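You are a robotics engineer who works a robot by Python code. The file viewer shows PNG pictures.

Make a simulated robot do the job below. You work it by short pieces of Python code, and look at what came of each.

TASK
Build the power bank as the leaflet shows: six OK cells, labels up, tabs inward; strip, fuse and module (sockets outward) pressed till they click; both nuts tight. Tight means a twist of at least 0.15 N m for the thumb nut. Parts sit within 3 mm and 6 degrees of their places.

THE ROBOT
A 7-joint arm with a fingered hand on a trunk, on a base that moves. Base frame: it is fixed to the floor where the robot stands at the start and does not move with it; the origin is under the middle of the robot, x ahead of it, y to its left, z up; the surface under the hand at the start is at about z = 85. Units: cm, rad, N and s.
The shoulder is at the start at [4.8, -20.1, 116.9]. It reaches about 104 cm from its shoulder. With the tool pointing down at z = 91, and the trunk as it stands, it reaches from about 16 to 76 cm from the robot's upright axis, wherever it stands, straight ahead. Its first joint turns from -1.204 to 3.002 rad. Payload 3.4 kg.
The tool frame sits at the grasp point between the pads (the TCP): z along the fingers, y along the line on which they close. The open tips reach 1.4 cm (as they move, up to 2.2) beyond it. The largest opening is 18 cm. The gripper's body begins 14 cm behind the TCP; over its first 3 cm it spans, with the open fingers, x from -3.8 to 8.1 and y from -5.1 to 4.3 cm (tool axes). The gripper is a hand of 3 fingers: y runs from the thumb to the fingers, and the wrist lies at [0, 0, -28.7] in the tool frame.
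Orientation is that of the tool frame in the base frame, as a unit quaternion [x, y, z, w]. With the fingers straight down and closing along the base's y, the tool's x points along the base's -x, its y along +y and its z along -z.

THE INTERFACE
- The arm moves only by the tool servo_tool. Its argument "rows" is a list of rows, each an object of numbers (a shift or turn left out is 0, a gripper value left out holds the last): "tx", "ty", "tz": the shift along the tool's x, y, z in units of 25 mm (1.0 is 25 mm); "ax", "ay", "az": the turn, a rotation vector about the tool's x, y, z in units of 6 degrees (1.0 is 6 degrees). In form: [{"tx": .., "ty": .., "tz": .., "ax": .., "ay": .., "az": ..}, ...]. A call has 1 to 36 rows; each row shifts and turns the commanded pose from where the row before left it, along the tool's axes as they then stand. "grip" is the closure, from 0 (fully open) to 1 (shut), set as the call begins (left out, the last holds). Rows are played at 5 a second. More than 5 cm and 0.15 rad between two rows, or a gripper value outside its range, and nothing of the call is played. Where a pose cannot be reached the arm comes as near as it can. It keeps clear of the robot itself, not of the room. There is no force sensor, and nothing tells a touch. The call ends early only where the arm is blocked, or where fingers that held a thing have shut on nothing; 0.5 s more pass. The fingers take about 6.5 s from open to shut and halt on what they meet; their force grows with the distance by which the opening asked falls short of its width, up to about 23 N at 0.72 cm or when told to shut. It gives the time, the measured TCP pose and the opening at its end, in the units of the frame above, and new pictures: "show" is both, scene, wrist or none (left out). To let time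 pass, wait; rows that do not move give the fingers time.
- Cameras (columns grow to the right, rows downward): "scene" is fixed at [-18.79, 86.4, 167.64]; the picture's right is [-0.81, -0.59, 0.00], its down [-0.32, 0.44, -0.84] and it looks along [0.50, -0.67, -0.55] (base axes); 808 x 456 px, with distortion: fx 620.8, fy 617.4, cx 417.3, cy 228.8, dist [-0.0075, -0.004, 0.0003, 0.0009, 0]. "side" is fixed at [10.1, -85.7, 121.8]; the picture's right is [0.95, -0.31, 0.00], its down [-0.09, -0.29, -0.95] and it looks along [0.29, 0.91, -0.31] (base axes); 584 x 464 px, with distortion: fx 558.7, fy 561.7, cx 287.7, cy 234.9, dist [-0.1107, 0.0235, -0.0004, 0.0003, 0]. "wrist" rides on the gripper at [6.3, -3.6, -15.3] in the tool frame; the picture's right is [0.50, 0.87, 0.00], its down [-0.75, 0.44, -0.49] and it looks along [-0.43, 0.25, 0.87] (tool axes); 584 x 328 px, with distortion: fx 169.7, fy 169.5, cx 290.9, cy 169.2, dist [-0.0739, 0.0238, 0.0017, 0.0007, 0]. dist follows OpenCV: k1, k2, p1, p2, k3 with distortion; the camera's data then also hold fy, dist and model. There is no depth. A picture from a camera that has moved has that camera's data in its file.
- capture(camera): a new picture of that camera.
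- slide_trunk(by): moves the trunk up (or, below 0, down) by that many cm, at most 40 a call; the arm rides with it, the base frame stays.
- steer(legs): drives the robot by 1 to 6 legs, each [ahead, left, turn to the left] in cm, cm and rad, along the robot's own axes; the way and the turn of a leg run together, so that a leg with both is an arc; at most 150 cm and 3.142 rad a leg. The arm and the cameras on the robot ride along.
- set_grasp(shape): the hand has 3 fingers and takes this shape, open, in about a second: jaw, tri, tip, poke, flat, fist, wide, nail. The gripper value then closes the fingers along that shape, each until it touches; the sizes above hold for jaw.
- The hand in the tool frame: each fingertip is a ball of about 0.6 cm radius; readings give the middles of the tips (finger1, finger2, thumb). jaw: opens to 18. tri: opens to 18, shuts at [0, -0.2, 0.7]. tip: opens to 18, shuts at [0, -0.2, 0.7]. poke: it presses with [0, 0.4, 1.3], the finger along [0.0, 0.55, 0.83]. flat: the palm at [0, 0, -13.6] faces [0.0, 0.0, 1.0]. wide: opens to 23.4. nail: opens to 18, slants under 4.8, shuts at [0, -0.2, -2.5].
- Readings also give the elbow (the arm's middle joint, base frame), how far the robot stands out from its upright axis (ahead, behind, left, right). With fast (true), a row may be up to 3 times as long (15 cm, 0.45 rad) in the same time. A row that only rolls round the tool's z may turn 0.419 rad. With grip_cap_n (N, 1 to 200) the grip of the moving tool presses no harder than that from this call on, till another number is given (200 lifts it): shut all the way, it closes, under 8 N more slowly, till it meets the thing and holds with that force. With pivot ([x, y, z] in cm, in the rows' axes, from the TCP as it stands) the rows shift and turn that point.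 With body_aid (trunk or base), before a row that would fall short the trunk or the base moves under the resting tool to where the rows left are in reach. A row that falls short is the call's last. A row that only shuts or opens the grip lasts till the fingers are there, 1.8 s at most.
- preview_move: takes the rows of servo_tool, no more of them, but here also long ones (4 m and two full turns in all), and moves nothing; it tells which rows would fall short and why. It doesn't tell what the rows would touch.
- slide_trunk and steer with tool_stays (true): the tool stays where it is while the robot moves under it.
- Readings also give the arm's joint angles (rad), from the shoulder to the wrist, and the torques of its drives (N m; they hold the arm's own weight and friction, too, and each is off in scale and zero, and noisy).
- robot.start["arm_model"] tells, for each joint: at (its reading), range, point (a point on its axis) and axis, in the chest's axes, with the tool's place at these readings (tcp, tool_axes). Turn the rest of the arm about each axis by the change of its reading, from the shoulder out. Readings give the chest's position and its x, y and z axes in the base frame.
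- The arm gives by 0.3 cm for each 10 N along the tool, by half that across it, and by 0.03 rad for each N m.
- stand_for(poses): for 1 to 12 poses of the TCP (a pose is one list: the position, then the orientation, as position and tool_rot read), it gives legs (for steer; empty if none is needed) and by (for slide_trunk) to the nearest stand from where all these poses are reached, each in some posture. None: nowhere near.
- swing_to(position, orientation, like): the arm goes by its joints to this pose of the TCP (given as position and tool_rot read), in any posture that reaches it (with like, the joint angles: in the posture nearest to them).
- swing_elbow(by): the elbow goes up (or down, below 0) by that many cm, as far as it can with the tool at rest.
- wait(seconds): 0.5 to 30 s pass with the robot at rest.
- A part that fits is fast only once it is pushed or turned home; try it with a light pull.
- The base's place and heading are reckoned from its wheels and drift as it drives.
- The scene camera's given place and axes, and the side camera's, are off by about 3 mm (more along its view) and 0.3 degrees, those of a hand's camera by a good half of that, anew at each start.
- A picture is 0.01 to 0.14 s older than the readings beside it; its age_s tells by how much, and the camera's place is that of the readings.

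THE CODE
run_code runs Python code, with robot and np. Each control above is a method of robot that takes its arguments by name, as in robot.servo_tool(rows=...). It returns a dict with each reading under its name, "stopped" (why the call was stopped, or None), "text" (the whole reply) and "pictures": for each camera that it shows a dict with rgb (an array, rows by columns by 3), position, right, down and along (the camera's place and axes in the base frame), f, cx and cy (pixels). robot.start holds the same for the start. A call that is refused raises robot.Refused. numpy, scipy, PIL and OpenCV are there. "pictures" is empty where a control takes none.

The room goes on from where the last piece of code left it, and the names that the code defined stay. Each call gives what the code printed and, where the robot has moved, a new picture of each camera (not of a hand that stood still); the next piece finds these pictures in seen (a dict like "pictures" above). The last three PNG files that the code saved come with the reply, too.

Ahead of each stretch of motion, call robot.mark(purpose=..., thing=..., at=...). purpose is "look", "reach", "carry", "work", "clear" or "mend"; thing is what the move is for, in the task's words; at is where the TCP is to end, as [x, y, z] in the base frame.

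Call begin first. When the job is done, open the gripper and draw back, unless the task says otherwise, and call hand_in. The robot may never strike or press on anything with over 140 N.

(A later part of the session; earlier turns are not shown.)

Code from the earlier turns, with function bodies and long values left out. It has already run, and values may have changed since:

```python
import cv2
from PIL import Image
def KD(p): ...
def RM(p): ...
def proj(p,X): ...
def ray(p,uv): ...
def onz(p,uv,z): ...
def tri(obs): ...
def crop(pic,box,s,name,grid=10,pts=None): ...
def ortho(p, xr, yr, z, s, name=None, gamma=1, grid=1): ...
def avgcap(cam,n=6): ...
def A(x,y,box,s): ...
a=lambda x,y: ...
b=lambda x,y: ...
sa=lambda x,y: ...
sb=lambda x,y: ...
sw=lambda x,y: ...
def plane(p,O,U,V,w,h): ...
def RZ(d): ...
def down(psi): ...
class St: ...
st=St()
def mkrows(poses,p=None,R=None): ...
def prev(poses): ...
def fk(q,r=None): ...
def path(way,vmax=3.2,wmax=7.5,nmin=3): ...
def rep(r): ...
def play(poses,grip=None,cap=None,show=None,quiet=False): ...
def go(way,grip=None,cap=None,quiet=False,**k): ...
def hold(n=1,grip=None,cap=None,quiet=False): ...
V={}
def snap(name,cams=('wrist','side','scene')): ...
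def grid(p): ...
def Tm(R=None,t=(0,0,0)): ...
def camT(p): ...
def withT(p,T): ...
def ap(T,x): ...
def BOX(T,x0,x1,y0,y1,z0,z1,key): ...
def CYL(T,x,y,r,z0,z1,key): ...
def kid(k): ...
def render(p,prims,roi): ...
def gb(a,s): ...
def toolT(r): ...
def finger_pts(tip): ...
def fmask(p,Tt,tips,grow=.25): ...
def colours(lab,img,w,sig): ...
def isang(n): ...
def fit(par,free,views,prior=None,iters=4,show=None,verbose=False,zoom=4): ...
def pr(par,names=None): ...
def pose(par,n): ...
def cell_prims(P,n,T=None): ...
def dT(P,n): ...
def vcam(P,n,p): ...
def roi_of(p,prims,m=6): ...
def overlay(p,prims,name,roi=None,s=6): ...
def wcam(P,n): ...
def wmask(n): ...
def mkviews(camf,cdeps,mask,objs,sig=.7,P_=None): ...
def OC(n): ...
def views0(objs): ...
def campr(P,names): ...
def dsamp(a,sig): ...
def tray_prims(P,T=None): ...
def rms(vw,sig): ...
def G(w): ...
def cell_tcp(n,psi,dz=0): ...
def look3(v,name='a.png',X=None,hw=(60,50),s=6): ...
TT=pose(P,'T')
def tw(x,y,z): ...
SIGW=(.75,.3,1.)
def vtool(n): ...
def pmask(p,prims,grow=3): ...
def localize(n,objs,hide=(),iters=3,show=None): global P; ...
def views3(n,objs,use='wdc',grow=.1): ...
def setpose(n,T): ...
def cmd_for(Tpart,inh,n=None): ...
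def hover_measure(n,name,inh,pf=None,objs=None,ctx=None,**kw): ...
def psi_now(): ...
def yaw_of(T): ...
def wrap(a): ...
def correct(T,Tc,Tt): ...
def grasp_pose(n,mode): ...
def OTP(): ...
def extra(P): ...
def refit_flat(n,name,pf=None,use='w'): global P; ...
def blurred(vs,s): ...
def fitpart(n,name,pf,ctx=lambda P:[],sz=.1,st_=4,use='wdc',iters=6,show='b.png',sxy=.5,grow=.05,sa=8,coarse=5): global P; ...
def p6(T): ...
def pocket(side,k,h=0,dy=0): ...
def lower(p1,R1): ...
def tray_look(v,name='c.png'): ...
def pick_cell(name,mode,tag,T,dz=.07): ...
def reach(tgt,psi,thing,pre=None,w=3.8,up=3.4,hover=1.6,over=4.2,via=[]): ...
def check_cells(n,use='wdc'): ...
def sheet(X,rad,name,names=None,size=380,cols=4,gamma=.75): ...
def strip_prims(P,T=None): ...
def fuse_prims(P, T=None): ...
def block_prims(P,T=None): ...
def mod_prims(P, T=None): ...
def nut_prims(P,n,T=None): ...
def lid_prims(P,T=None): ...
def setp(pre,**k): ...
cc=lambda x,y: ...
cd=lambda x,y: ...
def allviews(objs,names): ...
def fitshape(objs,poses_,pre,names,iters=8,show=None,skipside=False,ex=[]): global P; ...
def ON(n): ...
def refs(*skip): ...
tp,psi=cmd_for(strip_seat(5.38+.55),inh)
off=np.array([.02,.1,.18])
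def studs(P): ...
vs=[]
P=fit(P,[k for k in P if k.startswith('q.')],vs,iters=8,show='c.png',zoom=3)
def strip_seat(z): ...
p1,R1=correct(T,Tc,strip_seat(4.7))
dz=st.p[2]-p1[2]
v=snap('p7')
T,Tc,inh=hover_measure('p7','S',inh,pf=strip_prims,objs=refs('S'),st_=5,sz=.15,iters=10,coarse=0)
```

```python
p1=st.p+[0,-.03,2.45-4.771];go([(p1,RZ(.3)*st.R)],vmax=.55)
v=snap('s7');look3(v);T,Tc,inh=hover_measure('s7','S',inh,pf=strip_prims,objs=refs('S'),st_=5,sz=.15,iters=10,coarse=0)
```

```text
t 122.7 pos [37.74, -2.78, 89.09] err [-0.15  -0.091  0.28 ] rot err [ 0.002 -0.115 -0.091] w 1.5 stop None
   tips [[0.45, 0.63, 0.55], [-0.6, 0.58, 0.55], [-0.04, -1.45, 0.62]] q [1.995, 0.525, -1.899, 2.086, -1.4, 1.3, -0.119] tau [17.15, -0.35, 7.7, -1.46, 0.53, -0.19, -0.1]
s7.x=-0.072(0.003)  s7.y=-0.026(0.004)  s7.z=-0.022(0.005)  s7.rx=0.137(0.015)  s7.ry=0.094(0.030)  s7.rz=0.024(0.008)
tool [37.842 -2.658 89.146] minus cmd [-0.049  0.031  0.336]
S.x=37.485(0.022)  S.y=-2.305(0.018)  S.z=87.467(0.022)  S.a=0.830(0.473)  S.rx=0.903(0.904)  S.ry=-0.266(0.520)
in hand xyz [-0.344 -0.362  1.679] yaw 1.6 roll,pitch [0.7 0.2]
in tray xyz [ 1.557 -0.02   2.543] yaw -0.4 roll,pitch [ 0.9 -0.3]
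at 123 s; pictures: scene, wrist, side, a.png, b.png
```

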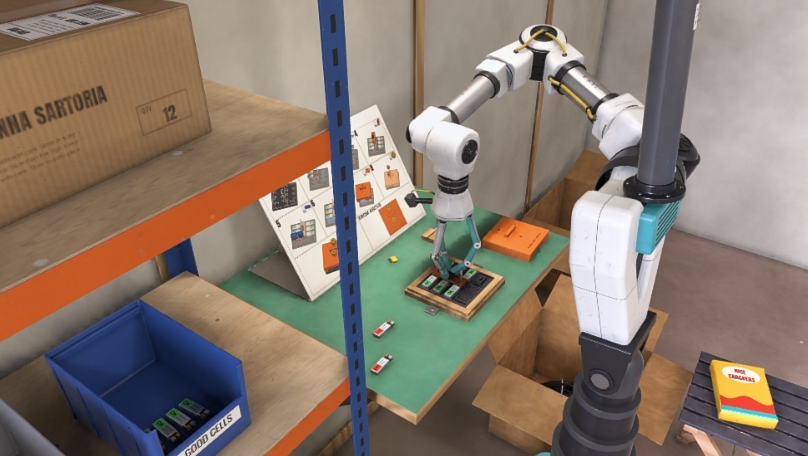

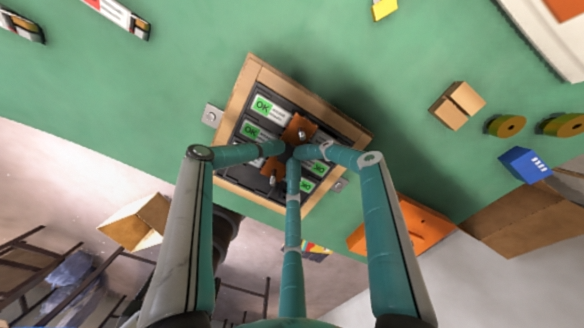

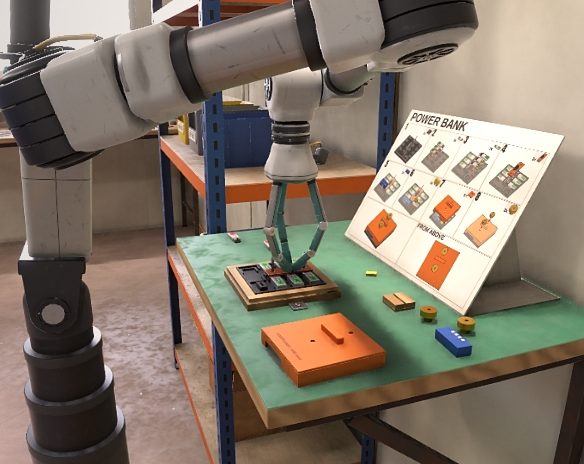

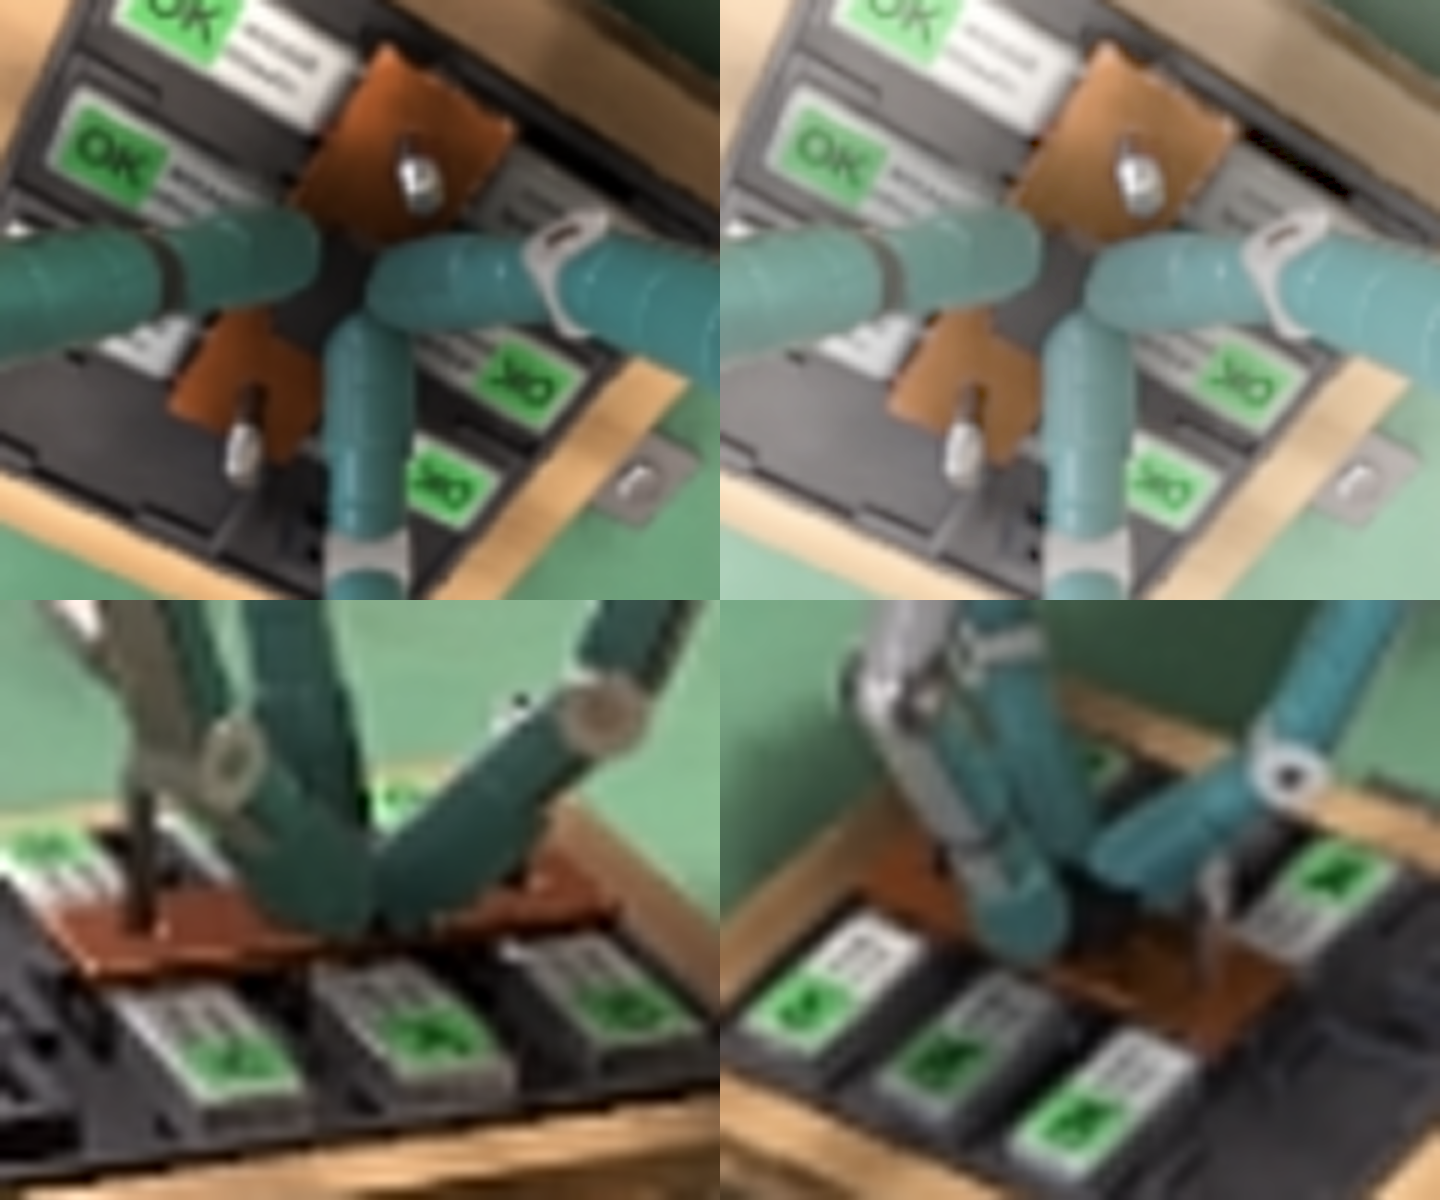

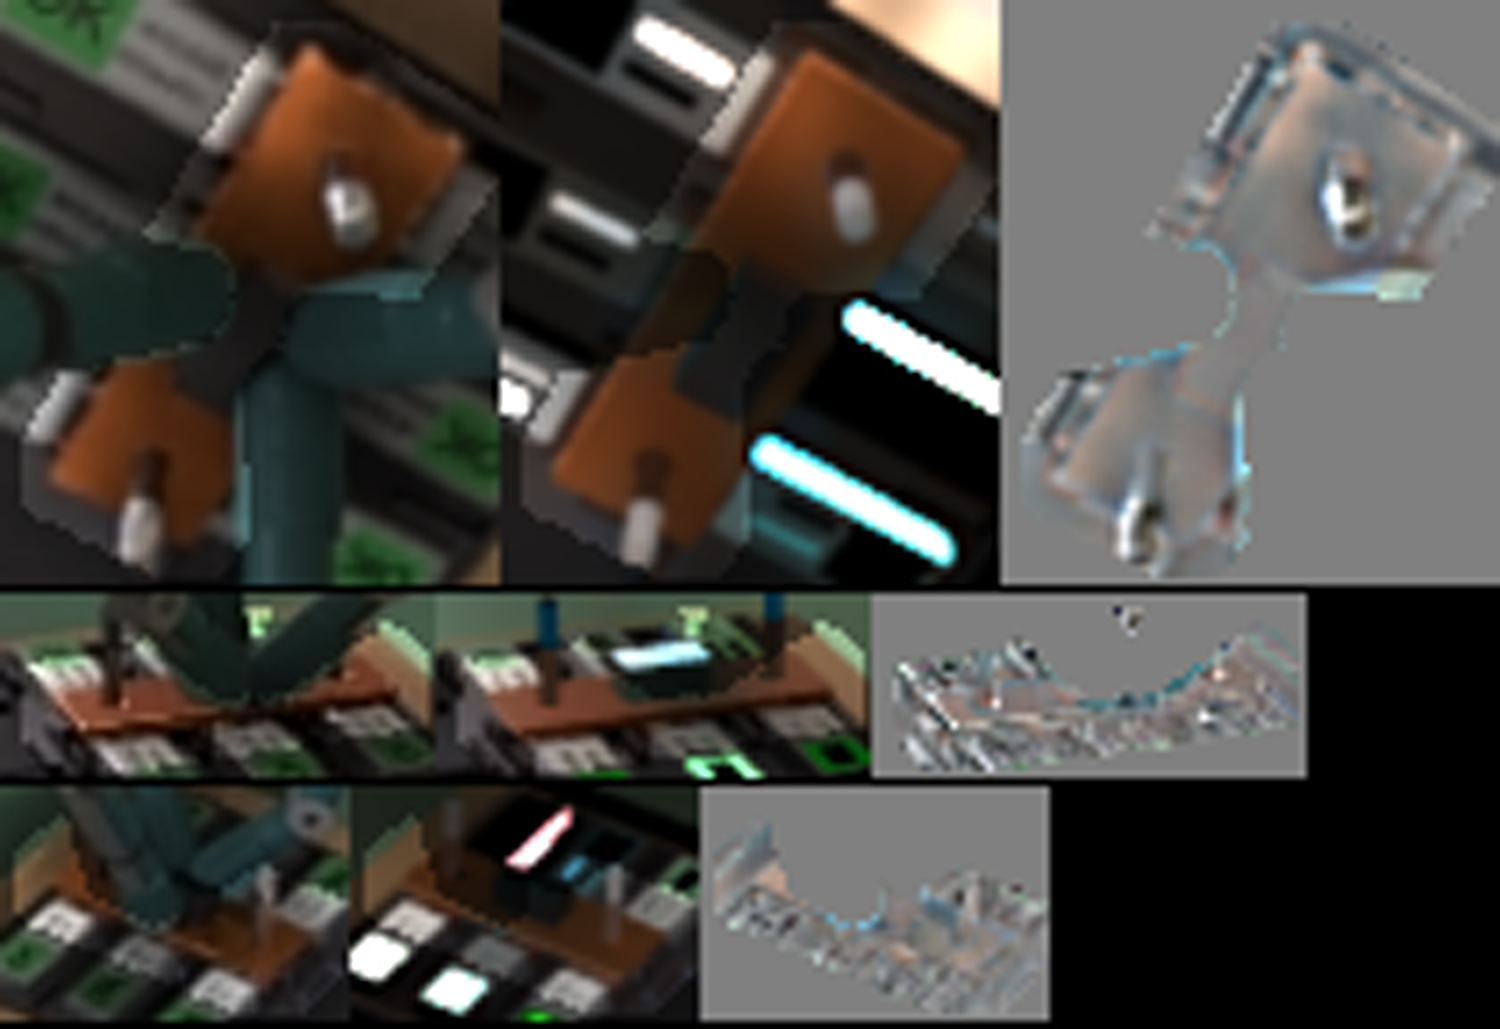

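```python
def jac(r):
    tcp,_,pts,axs=fk(r['joint angles'],r);return np.vstack([np.cross(axs,tcp-pts).T,axs.T])
def dforce(r,r0):
    J=jac(r);dt=np.array(r['joint torques'])-r0['joint torques'];w=1/np.array([.7,.6,.5,.4,.15,.12,.06])
    return np.linalg.lstsq(J[:3].T*w[:,None],dt*w,rcond=None)[0]
robot.mark(purpose='work',thing='strip',at=(T[:3,3]-[0,0,.1]).tolist())
z0=st.p.copy()
r=play([(z0+[0,0,-d],st.R) for d in (.15,.3,.45,.6,.75,.85,.85)]);print('force',dforce(r,V['p7']['r']))
v=snap('pr7');look3(v);T,Tc,inh=hover_measure('pr7','S',inh,pf=strip_prims,objs=refs('S'),st_=5,sz=.15,iters=10,coarse=0)
```

```text
t 124.2 pos [37.73, -2.65, 89.12] err [-0.16   0.039  1.16 ] rot err [ 0.346 -0.108 -0.091] w 1.68 stop None
   tips [[0.38, 0.73, 0.51], [-0.63, 0.68, 0.52], [-0.04, -1.45, 0.62]] q [1.988, 0.529, -1.899, 2.084, -1.405, 1.297, -0.122] tau [11.79, -1.72, 2.68, -2.05, -0.79, -0.51, -0.03]
force [ 0.012  0.01  -0.203]
pr7.x=-0.157(0.003)  pr7.y=-0.092(0.005)  pr7.z=0.005(0.005)  pr7.rx=0.231(0.016)  pr7.ry=0.145(0.030)  pr7.rz=0.044(0.008)
tool [37.856 -2.597 89.069] minus cmd [-0.034  0.092  1.11 ]
S.x=37.500(0.020)  S.y=-2.305(0.020)  S.z=87.462(0.023)  S.a=0.660(0.492)  S.rx=1.409(0.983)  S.ry=-0.152(0.507)
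in hand xyz [-0.35  -0.29   1.609] yaw 1.7 roll,pitch [ 0.8 -0. ]
in tray xyz [ 1.571 -0.02   2.537] yaw -0.5 roll,pitch [ 1.4 -0.2]
at 124 s; pictures: scene, wrist, side, a.png, b.png
```

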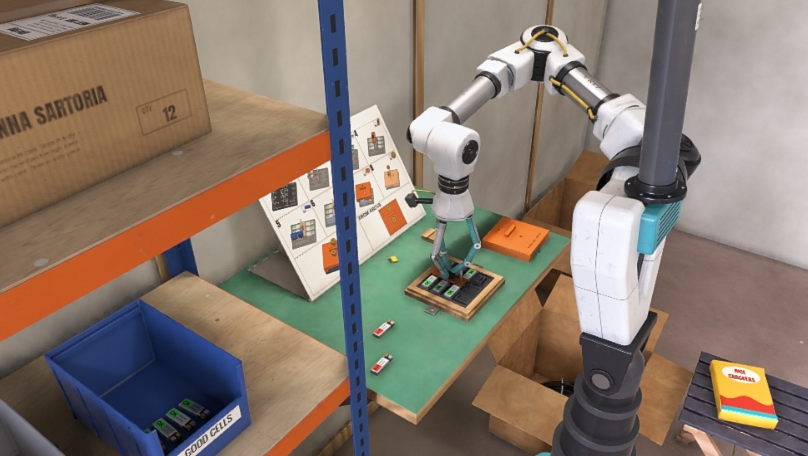

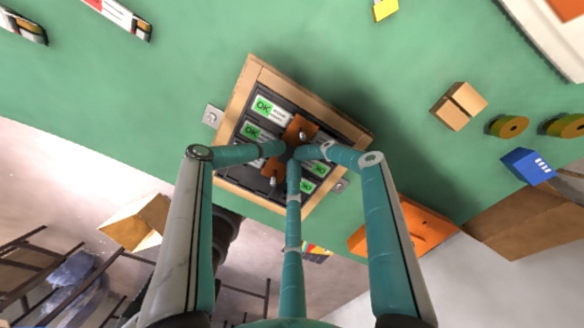

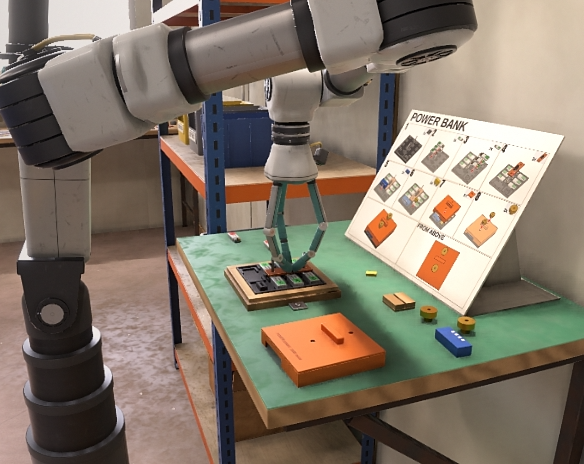

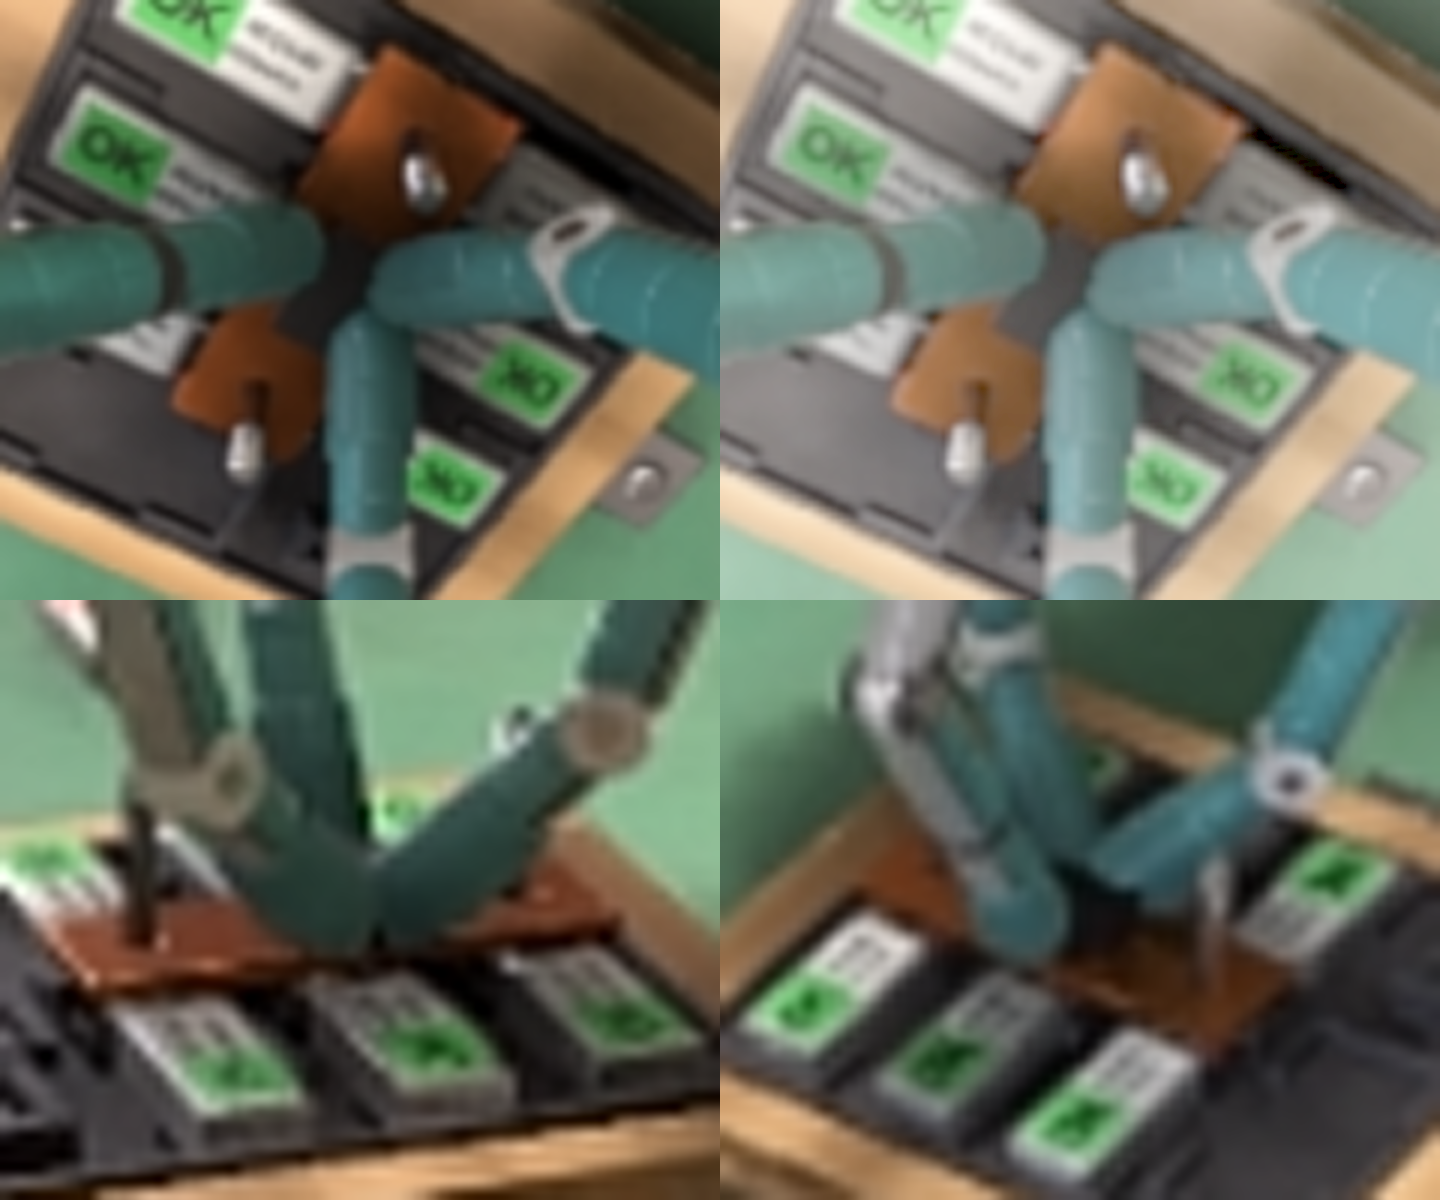

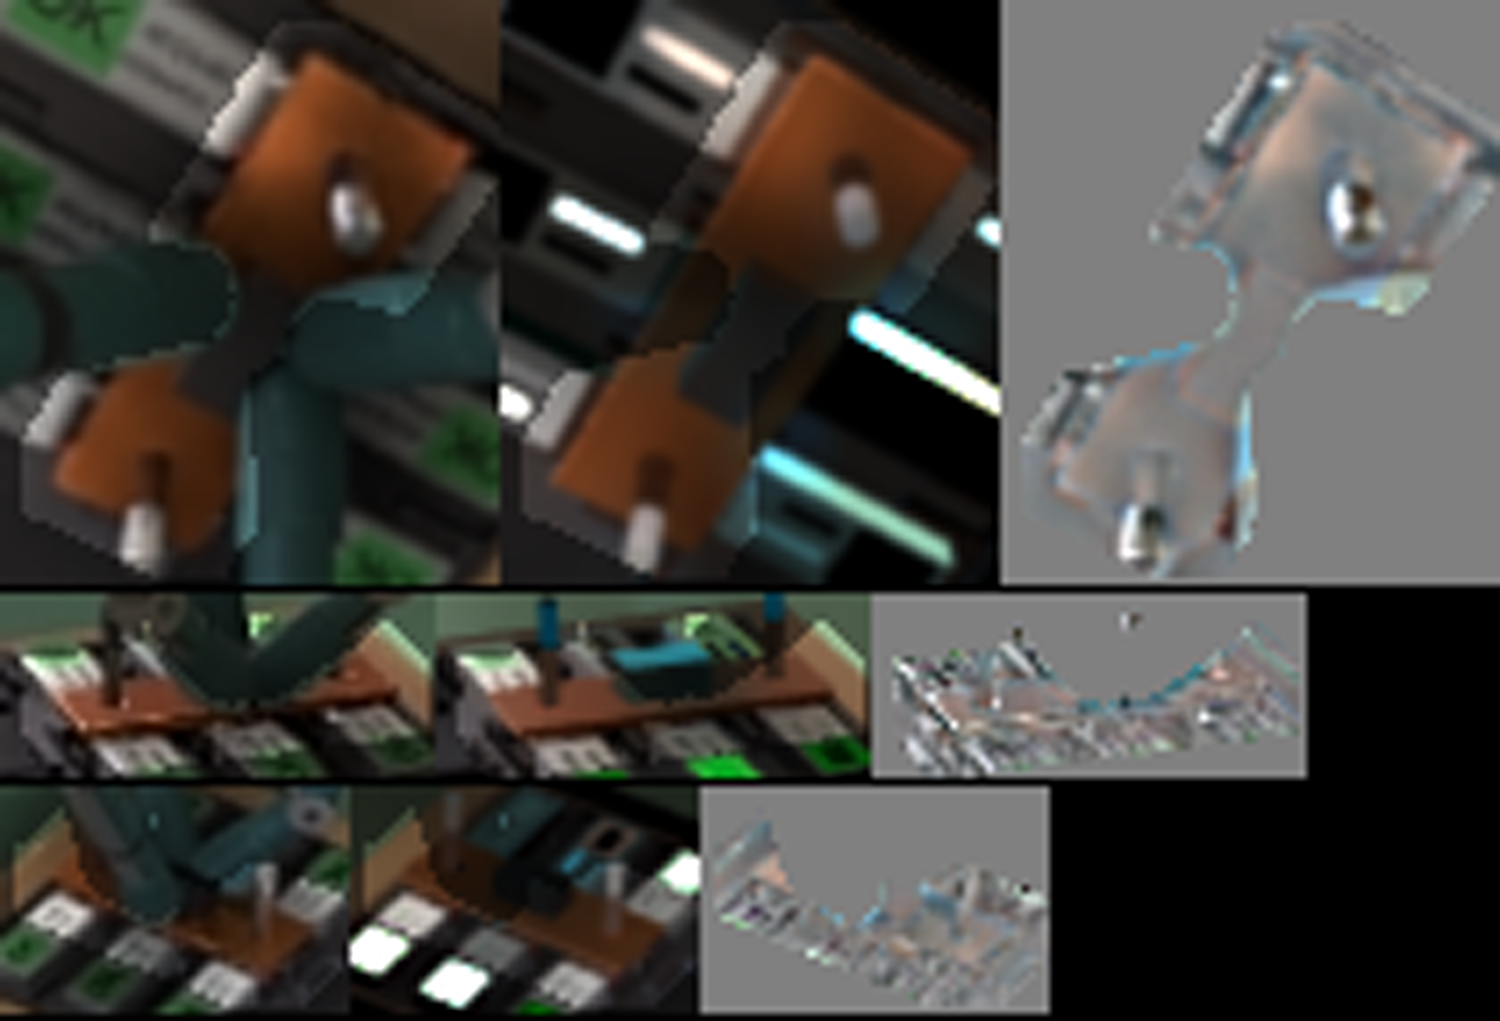

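```python
r=play([(z0+[0,0,d],st.R) for d in (-.5,-.15,.1,.22,.3)]);print('force',100*dforce(r,V['p7']['r']))
v=snap('pu7');look3(v);T,Tc,_=hover_measure('pu7','S',inh,pf=strip_prims,objs=refs('S'),st_=5,sz=.2,iters=10,coarse=0)
def diffpic(v0,v1,name='c.png'):
    o=[]
    for c,bx in (('scene',(405,250,505,320)),('side',(228,240,328,310))):
        x0,y0,x1,y1=bx;a_,b_=[v_[c]['rgb'][y0:y1,x0:x1].astype(float) for v_ in (v0,v1)];o.append(np.hstack([b_,128+3*(b_-a_)]))
    Image.fromarray(cv2.resize(np.clip(np.vstack(o),0,255).astype(np.uint8),None,fx=7,fy=7,interpolation=cv2.INTER_CUBIC)).save(name)
diffpic(V['pr7'],v)
```

```text
t 125.4 pos [37.88, -2.82, 89.2] err [-0.01  -0.131  0.09 ] rot err [-0.117  0.112 -0.091] w 1.53 stop None
   tips [[0.44, 0.61, 0.67], [-0.65, 0.62, 0.55], [-0.04, -1.45, 0.62]] q [1.993, 0.527, -1.895, 2.087, -1.4, 1.304, -0.119] tau [19.8, -0.6, 9.97, -1.79, 1.04, -0.35, 0.03]
force [-0.501  0.457  3.671]
pu7.x=-0.181(0.003)  pu7.y=-0.102(0.005)  pu7.z=0.061(0.004)  pu7.rx=0.161(0.015)  pu7.ry=-0.010(0.027)  pu7.rz=-0.030(0.008)
tool [37.852 -2.69  89.179] minus cmd [-0.038 -0.     0.07 ]
S.x=37.515(0.019)  S.y=-2.381(0.010)  S.z=87.508(0.019)  S.a=0.921(0.429)  S.rx=1.573(0.840)  S.ry=-0.381(0.458)
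in hand xyz [-0.324 -0.315  1.673] yaw 1.4 roll,pitch [1.3 0.4]
in tray xyz [ 1.585 -0.096  2.583] yaw -0.3 roll,pitch [ 1.6 -0.4]
at 125 s; pictures: scene, wrist, side, a.png, b.png, c.png
```

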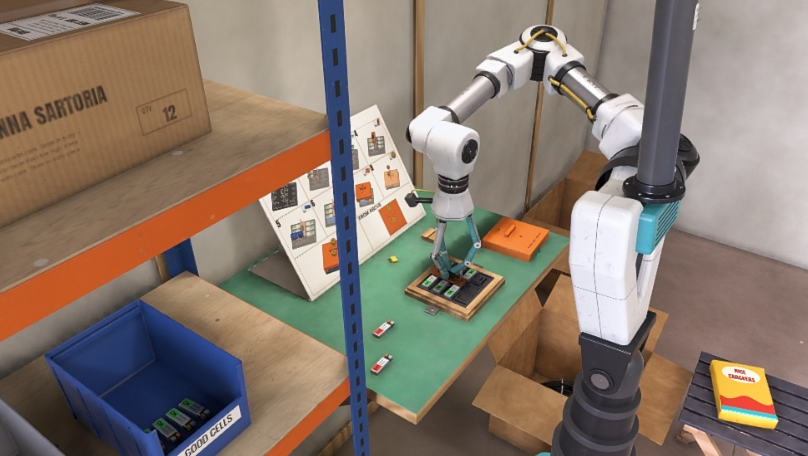

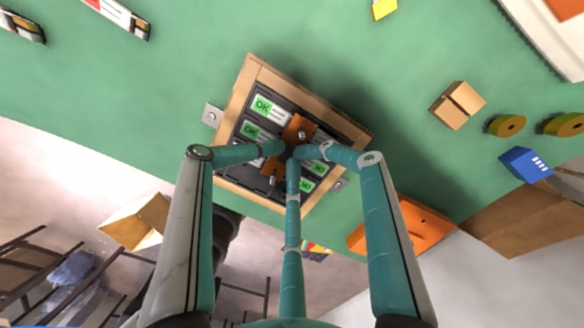

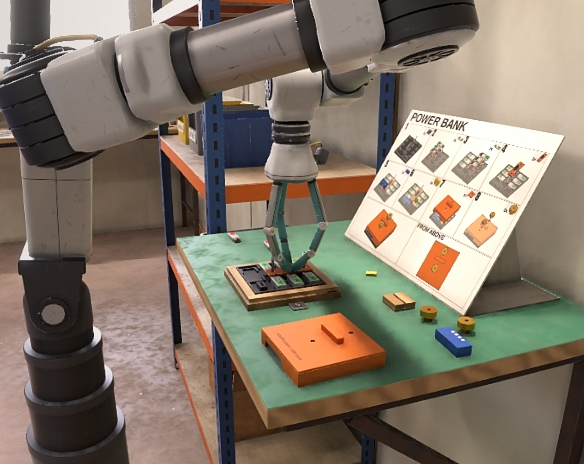

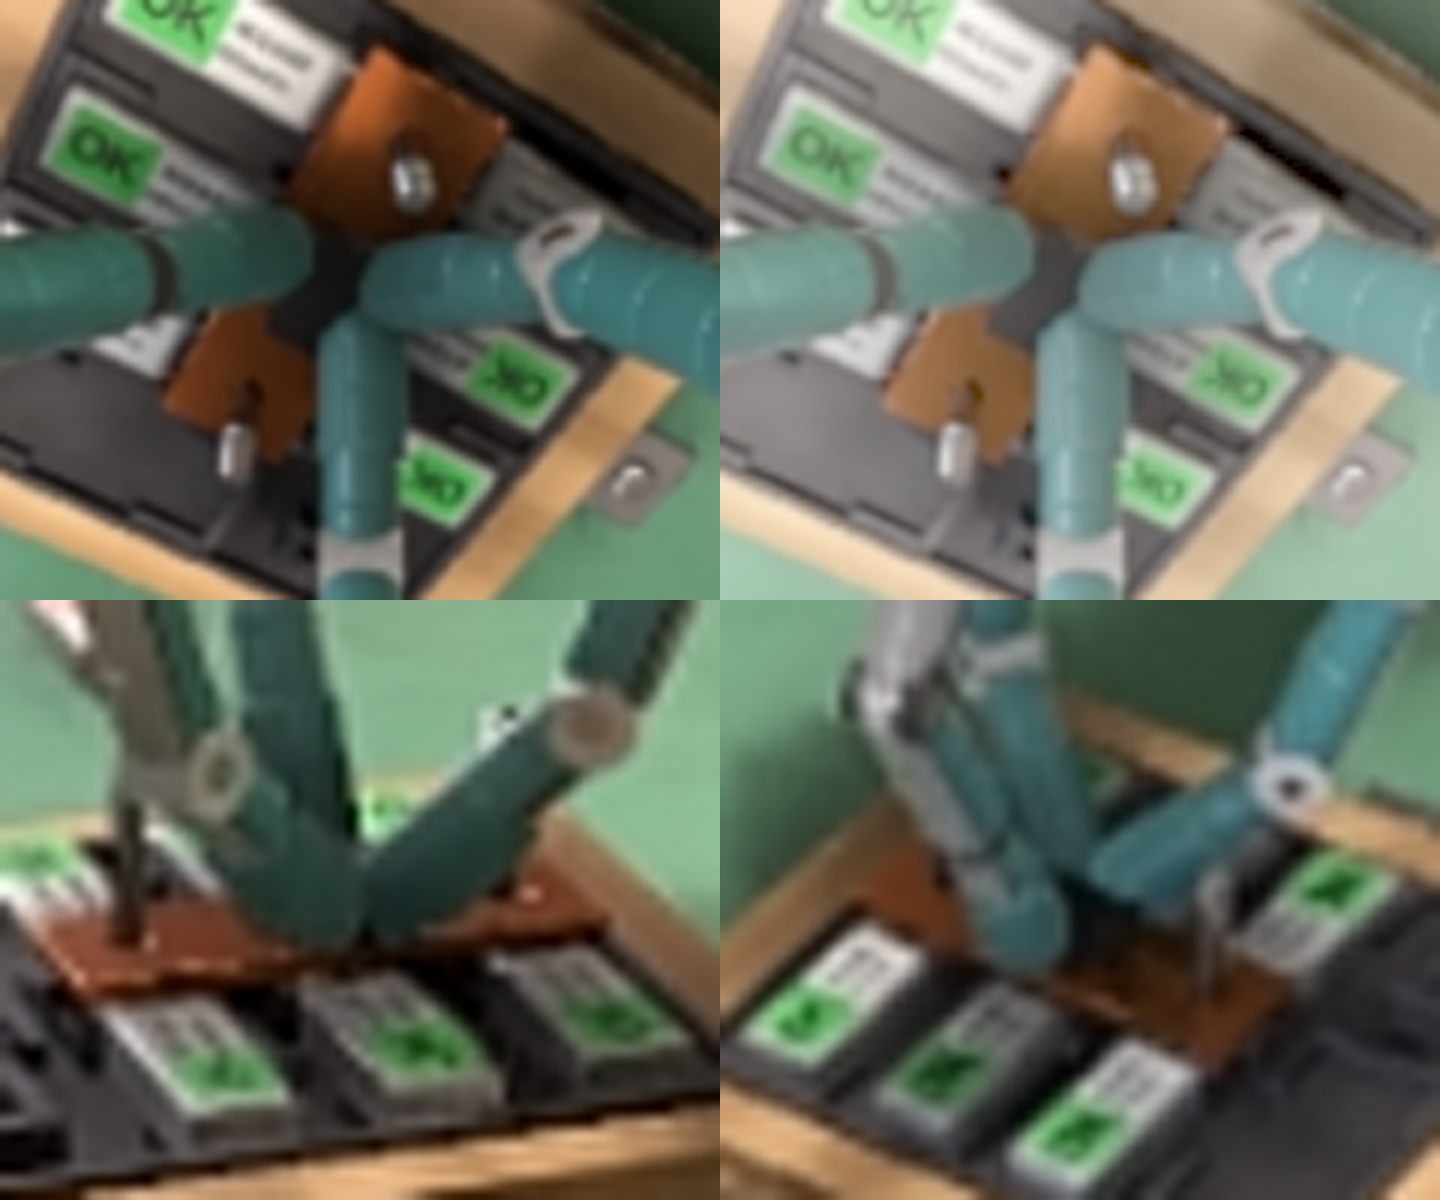

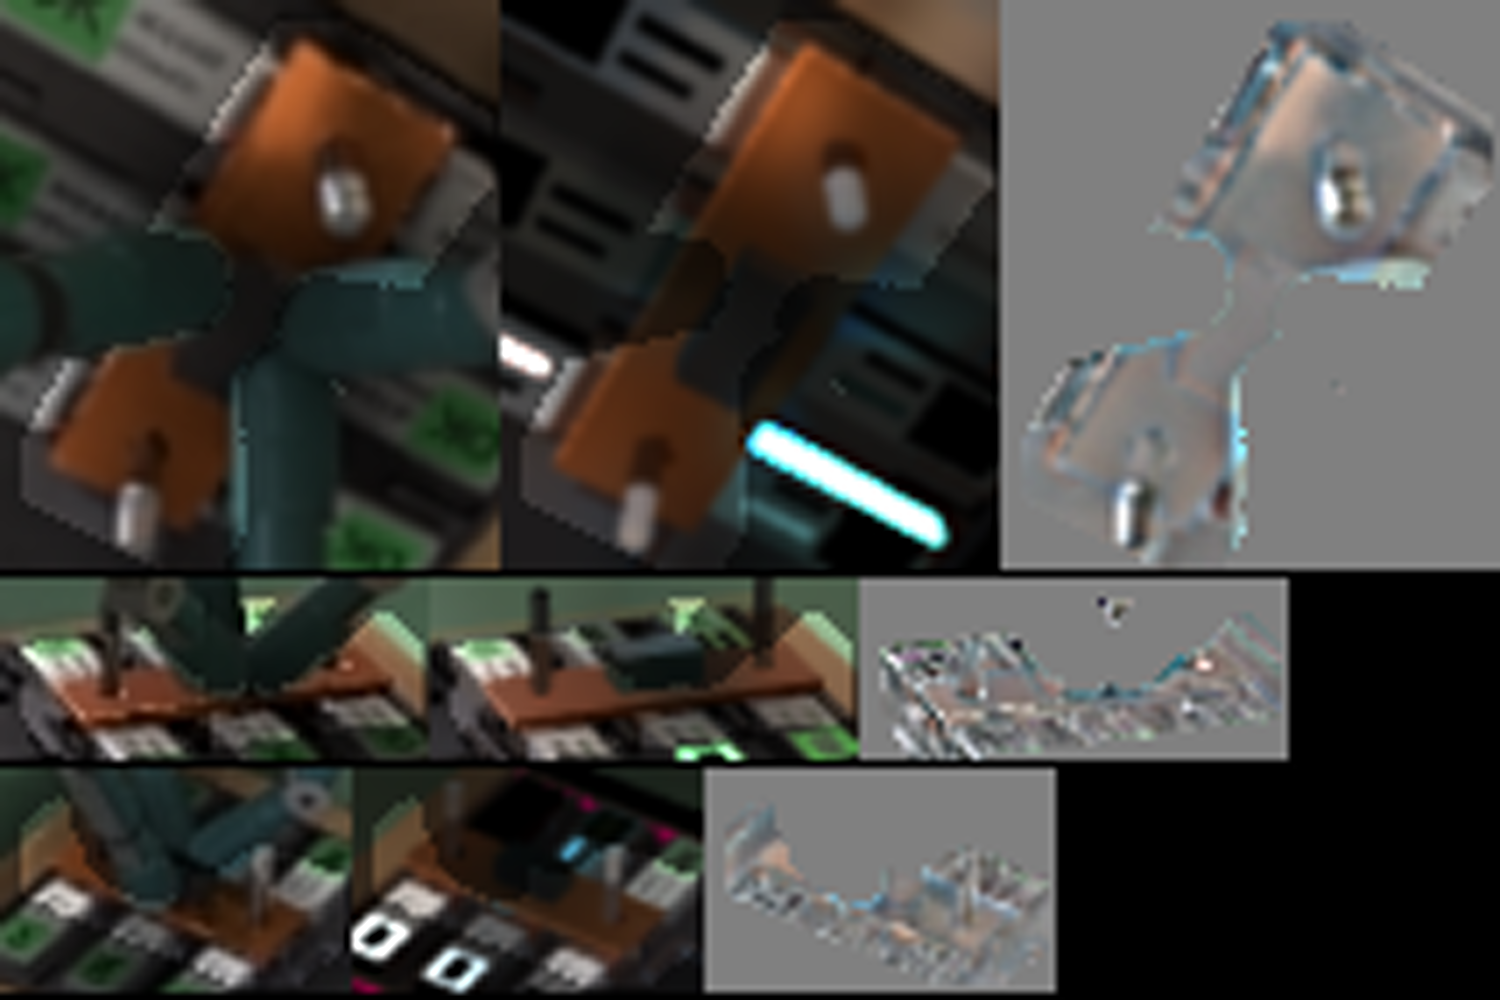

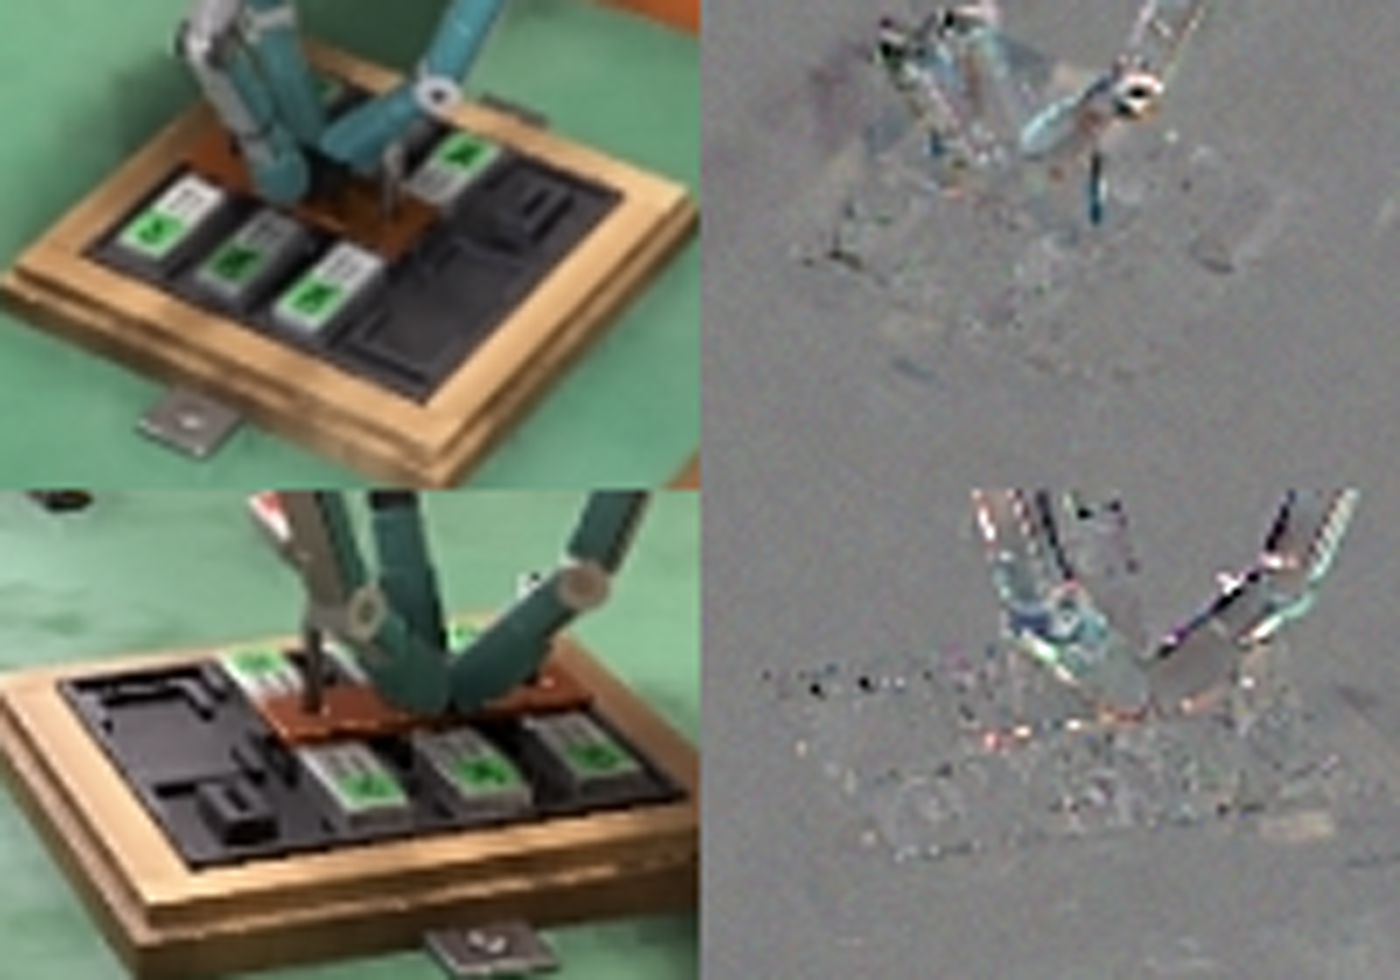

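```python
r=play([(z0+[0,0,d],st.R) for d in (.38,.45)]);print('force',100*dforce(r,V['p7']['r']))
v=snap('pu7b');T,Tc,_=hover_measure('pu7b','S',inh,pf=strip_prims,objs=refs('S'),st_=5,sz=.2,iters=10,coarse=0,show=None)
diffpic(V['pr7'],v)
```

```text
t 126.0 pos [37.78, -2.64, 89.43] err [-0.11   0.049  0.17 ] rot err [-0.117  0.112 -0.091] w 1.5 stop None
   tips [[0.44, 0.61, 0.67], [-0.65, 0.62, 0.55], [0.0, -1.53, 0.71]] q [1.995, 0.529, -1.894, 2.087, -1.396, 1.307, -0.12] tau [19.75, 0.55, 9.77, -2.06, 0.93, -0.09, -0.09]
force [-0.007 -0.563  4.071]
pu7b.x=-0.174(0.004)  pu7b.y=-0.011(0.005)  pu7b.z=-0.035(0.005)  pu7b.rx=0.292(0.016)  pu7b.ry=-0.055(0.031)  pu7b.rz=0.098(0.008)
tool [37.877 -2.69  89.345] minus cmd [-0.014 -0.     0.085]
S.x=37.518(0.024)  S.y=-2.396(0.009)  S.z=87.632(0.022)  S.a=0.139(0.267)  S.rx=-0.594(0.975)  S.ry=-0.063(0.493)
in hand xyz [-0.351 -0.3    1.714] yaw 2.2 roll,pitch [-0.9 -0.1]
in tray xyz [ 1.588 -0.111  2.707] yaw -1.1 roll,pitch [-0.6 -0.1]
at 126 s; pictures: scene, wrist, side, c.png
```

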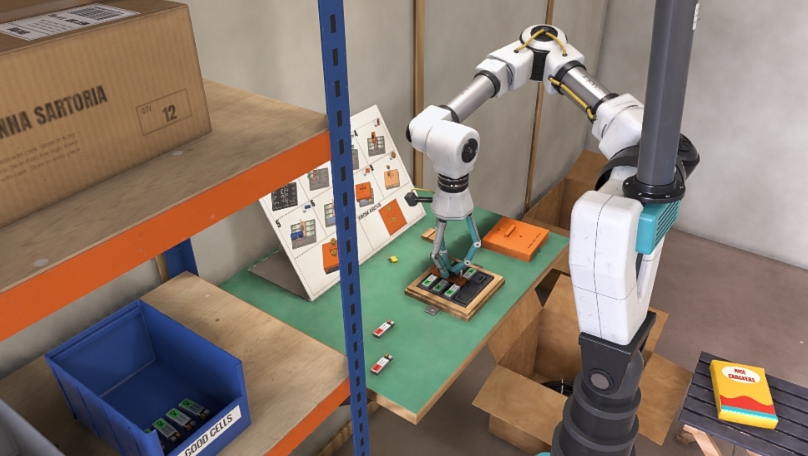

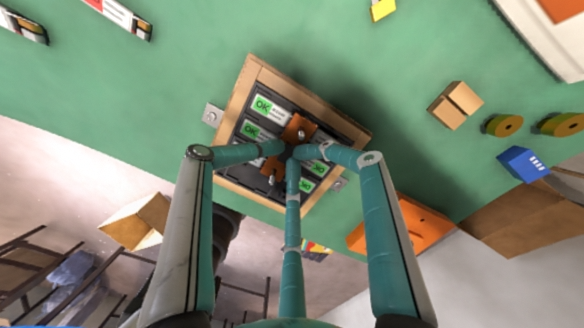

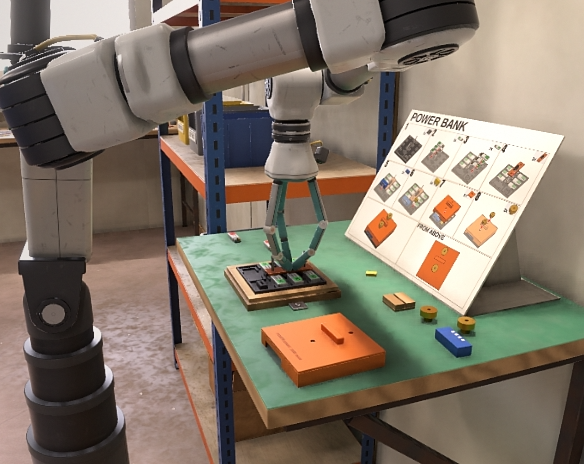

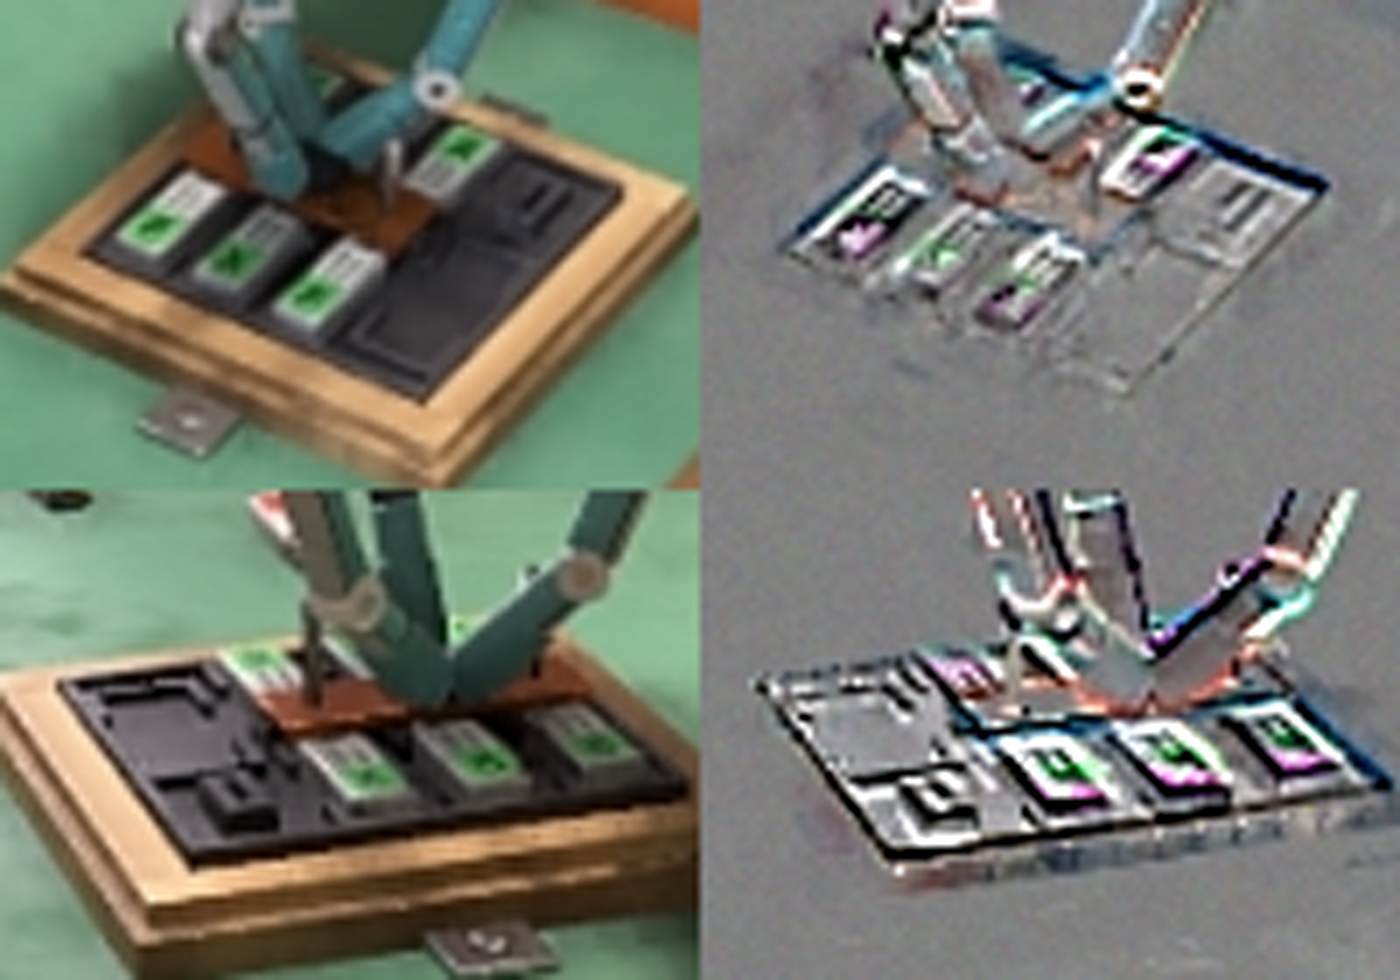

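```python
r=play([(z0+[0,0,d],st.R) for d in (.25,.05,-.1)])
robot.mark(purpose='clear',thing='strip',at=(st.p+[0,0,4]).tolist())
r=play([(z0+[0,0,.12],st.R)],grip=G(2.9),quiet=True);r=hold(1,grip=G(2.9))
psi=P['M.a']+90;tgt=np.array([P['M.x'],P['M.y'],P['W.z']+1.8])+down(psi).apply([.55,.62,0]);print(tgt,psi)
t_=prev([(st.p+[0,0,4],st.R),(tgt+[0,0,5],down(psi)),(tgt,down(psi)),(tgt+[0,0,5],down(psi)),((42,-15,93),down(180)),((32.4,0,93),down(271)),((32.4,0,88),down(271))])['text'];print(t_)
v=snap('r7');diffpic(V['pr7'],v)
```

```text
t 126.7 pos [37.97, -2.66, 89.07] err [0.08  0.029 0.36 ] rot err [-0.115 -0.002 -0.091] w 1.59 stop None
   tips [[0.39, 0.67, 0.62], [-0.7, 0.7, 0.52], [-0.01, -1.39, 0.61]] q [2.004, 0.525, -1.909, 2.086, -1.395, 1.292, -0.122] tau [17.82, 0.37, 8.2, -1.86, 0.63, -0.28, -0.07]
t 128.5 pos [37.88, -2.7, 89.19] err [-0.01  -0.011  0.26 ] rot err [-0.115 -0.002 -0.091] w 3.1 stop None
   tips [[1.87, 1.16, 0.72], [-1.69, 0.94, 0.68], [0.07, -2.07, 0.75]] q [2.005, 0.525, -1.909, 2.087, -1.393, 1.293, -0.122] tau [18.09, -0.26, 7.92, -1.89, 0.7, -0.14, -0.03]
[ 51.063 -30.249  86.725] 87.47510769113345
every row is in reach
fingertips at the last pose, as now bent (base frame): [[33.4, 1.9, 87.5], [33.4, -1.7, 87.5], [30.3, 0.0, 87.5]]
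at 128 s; pictures: scene, wrist, side, c.png
```

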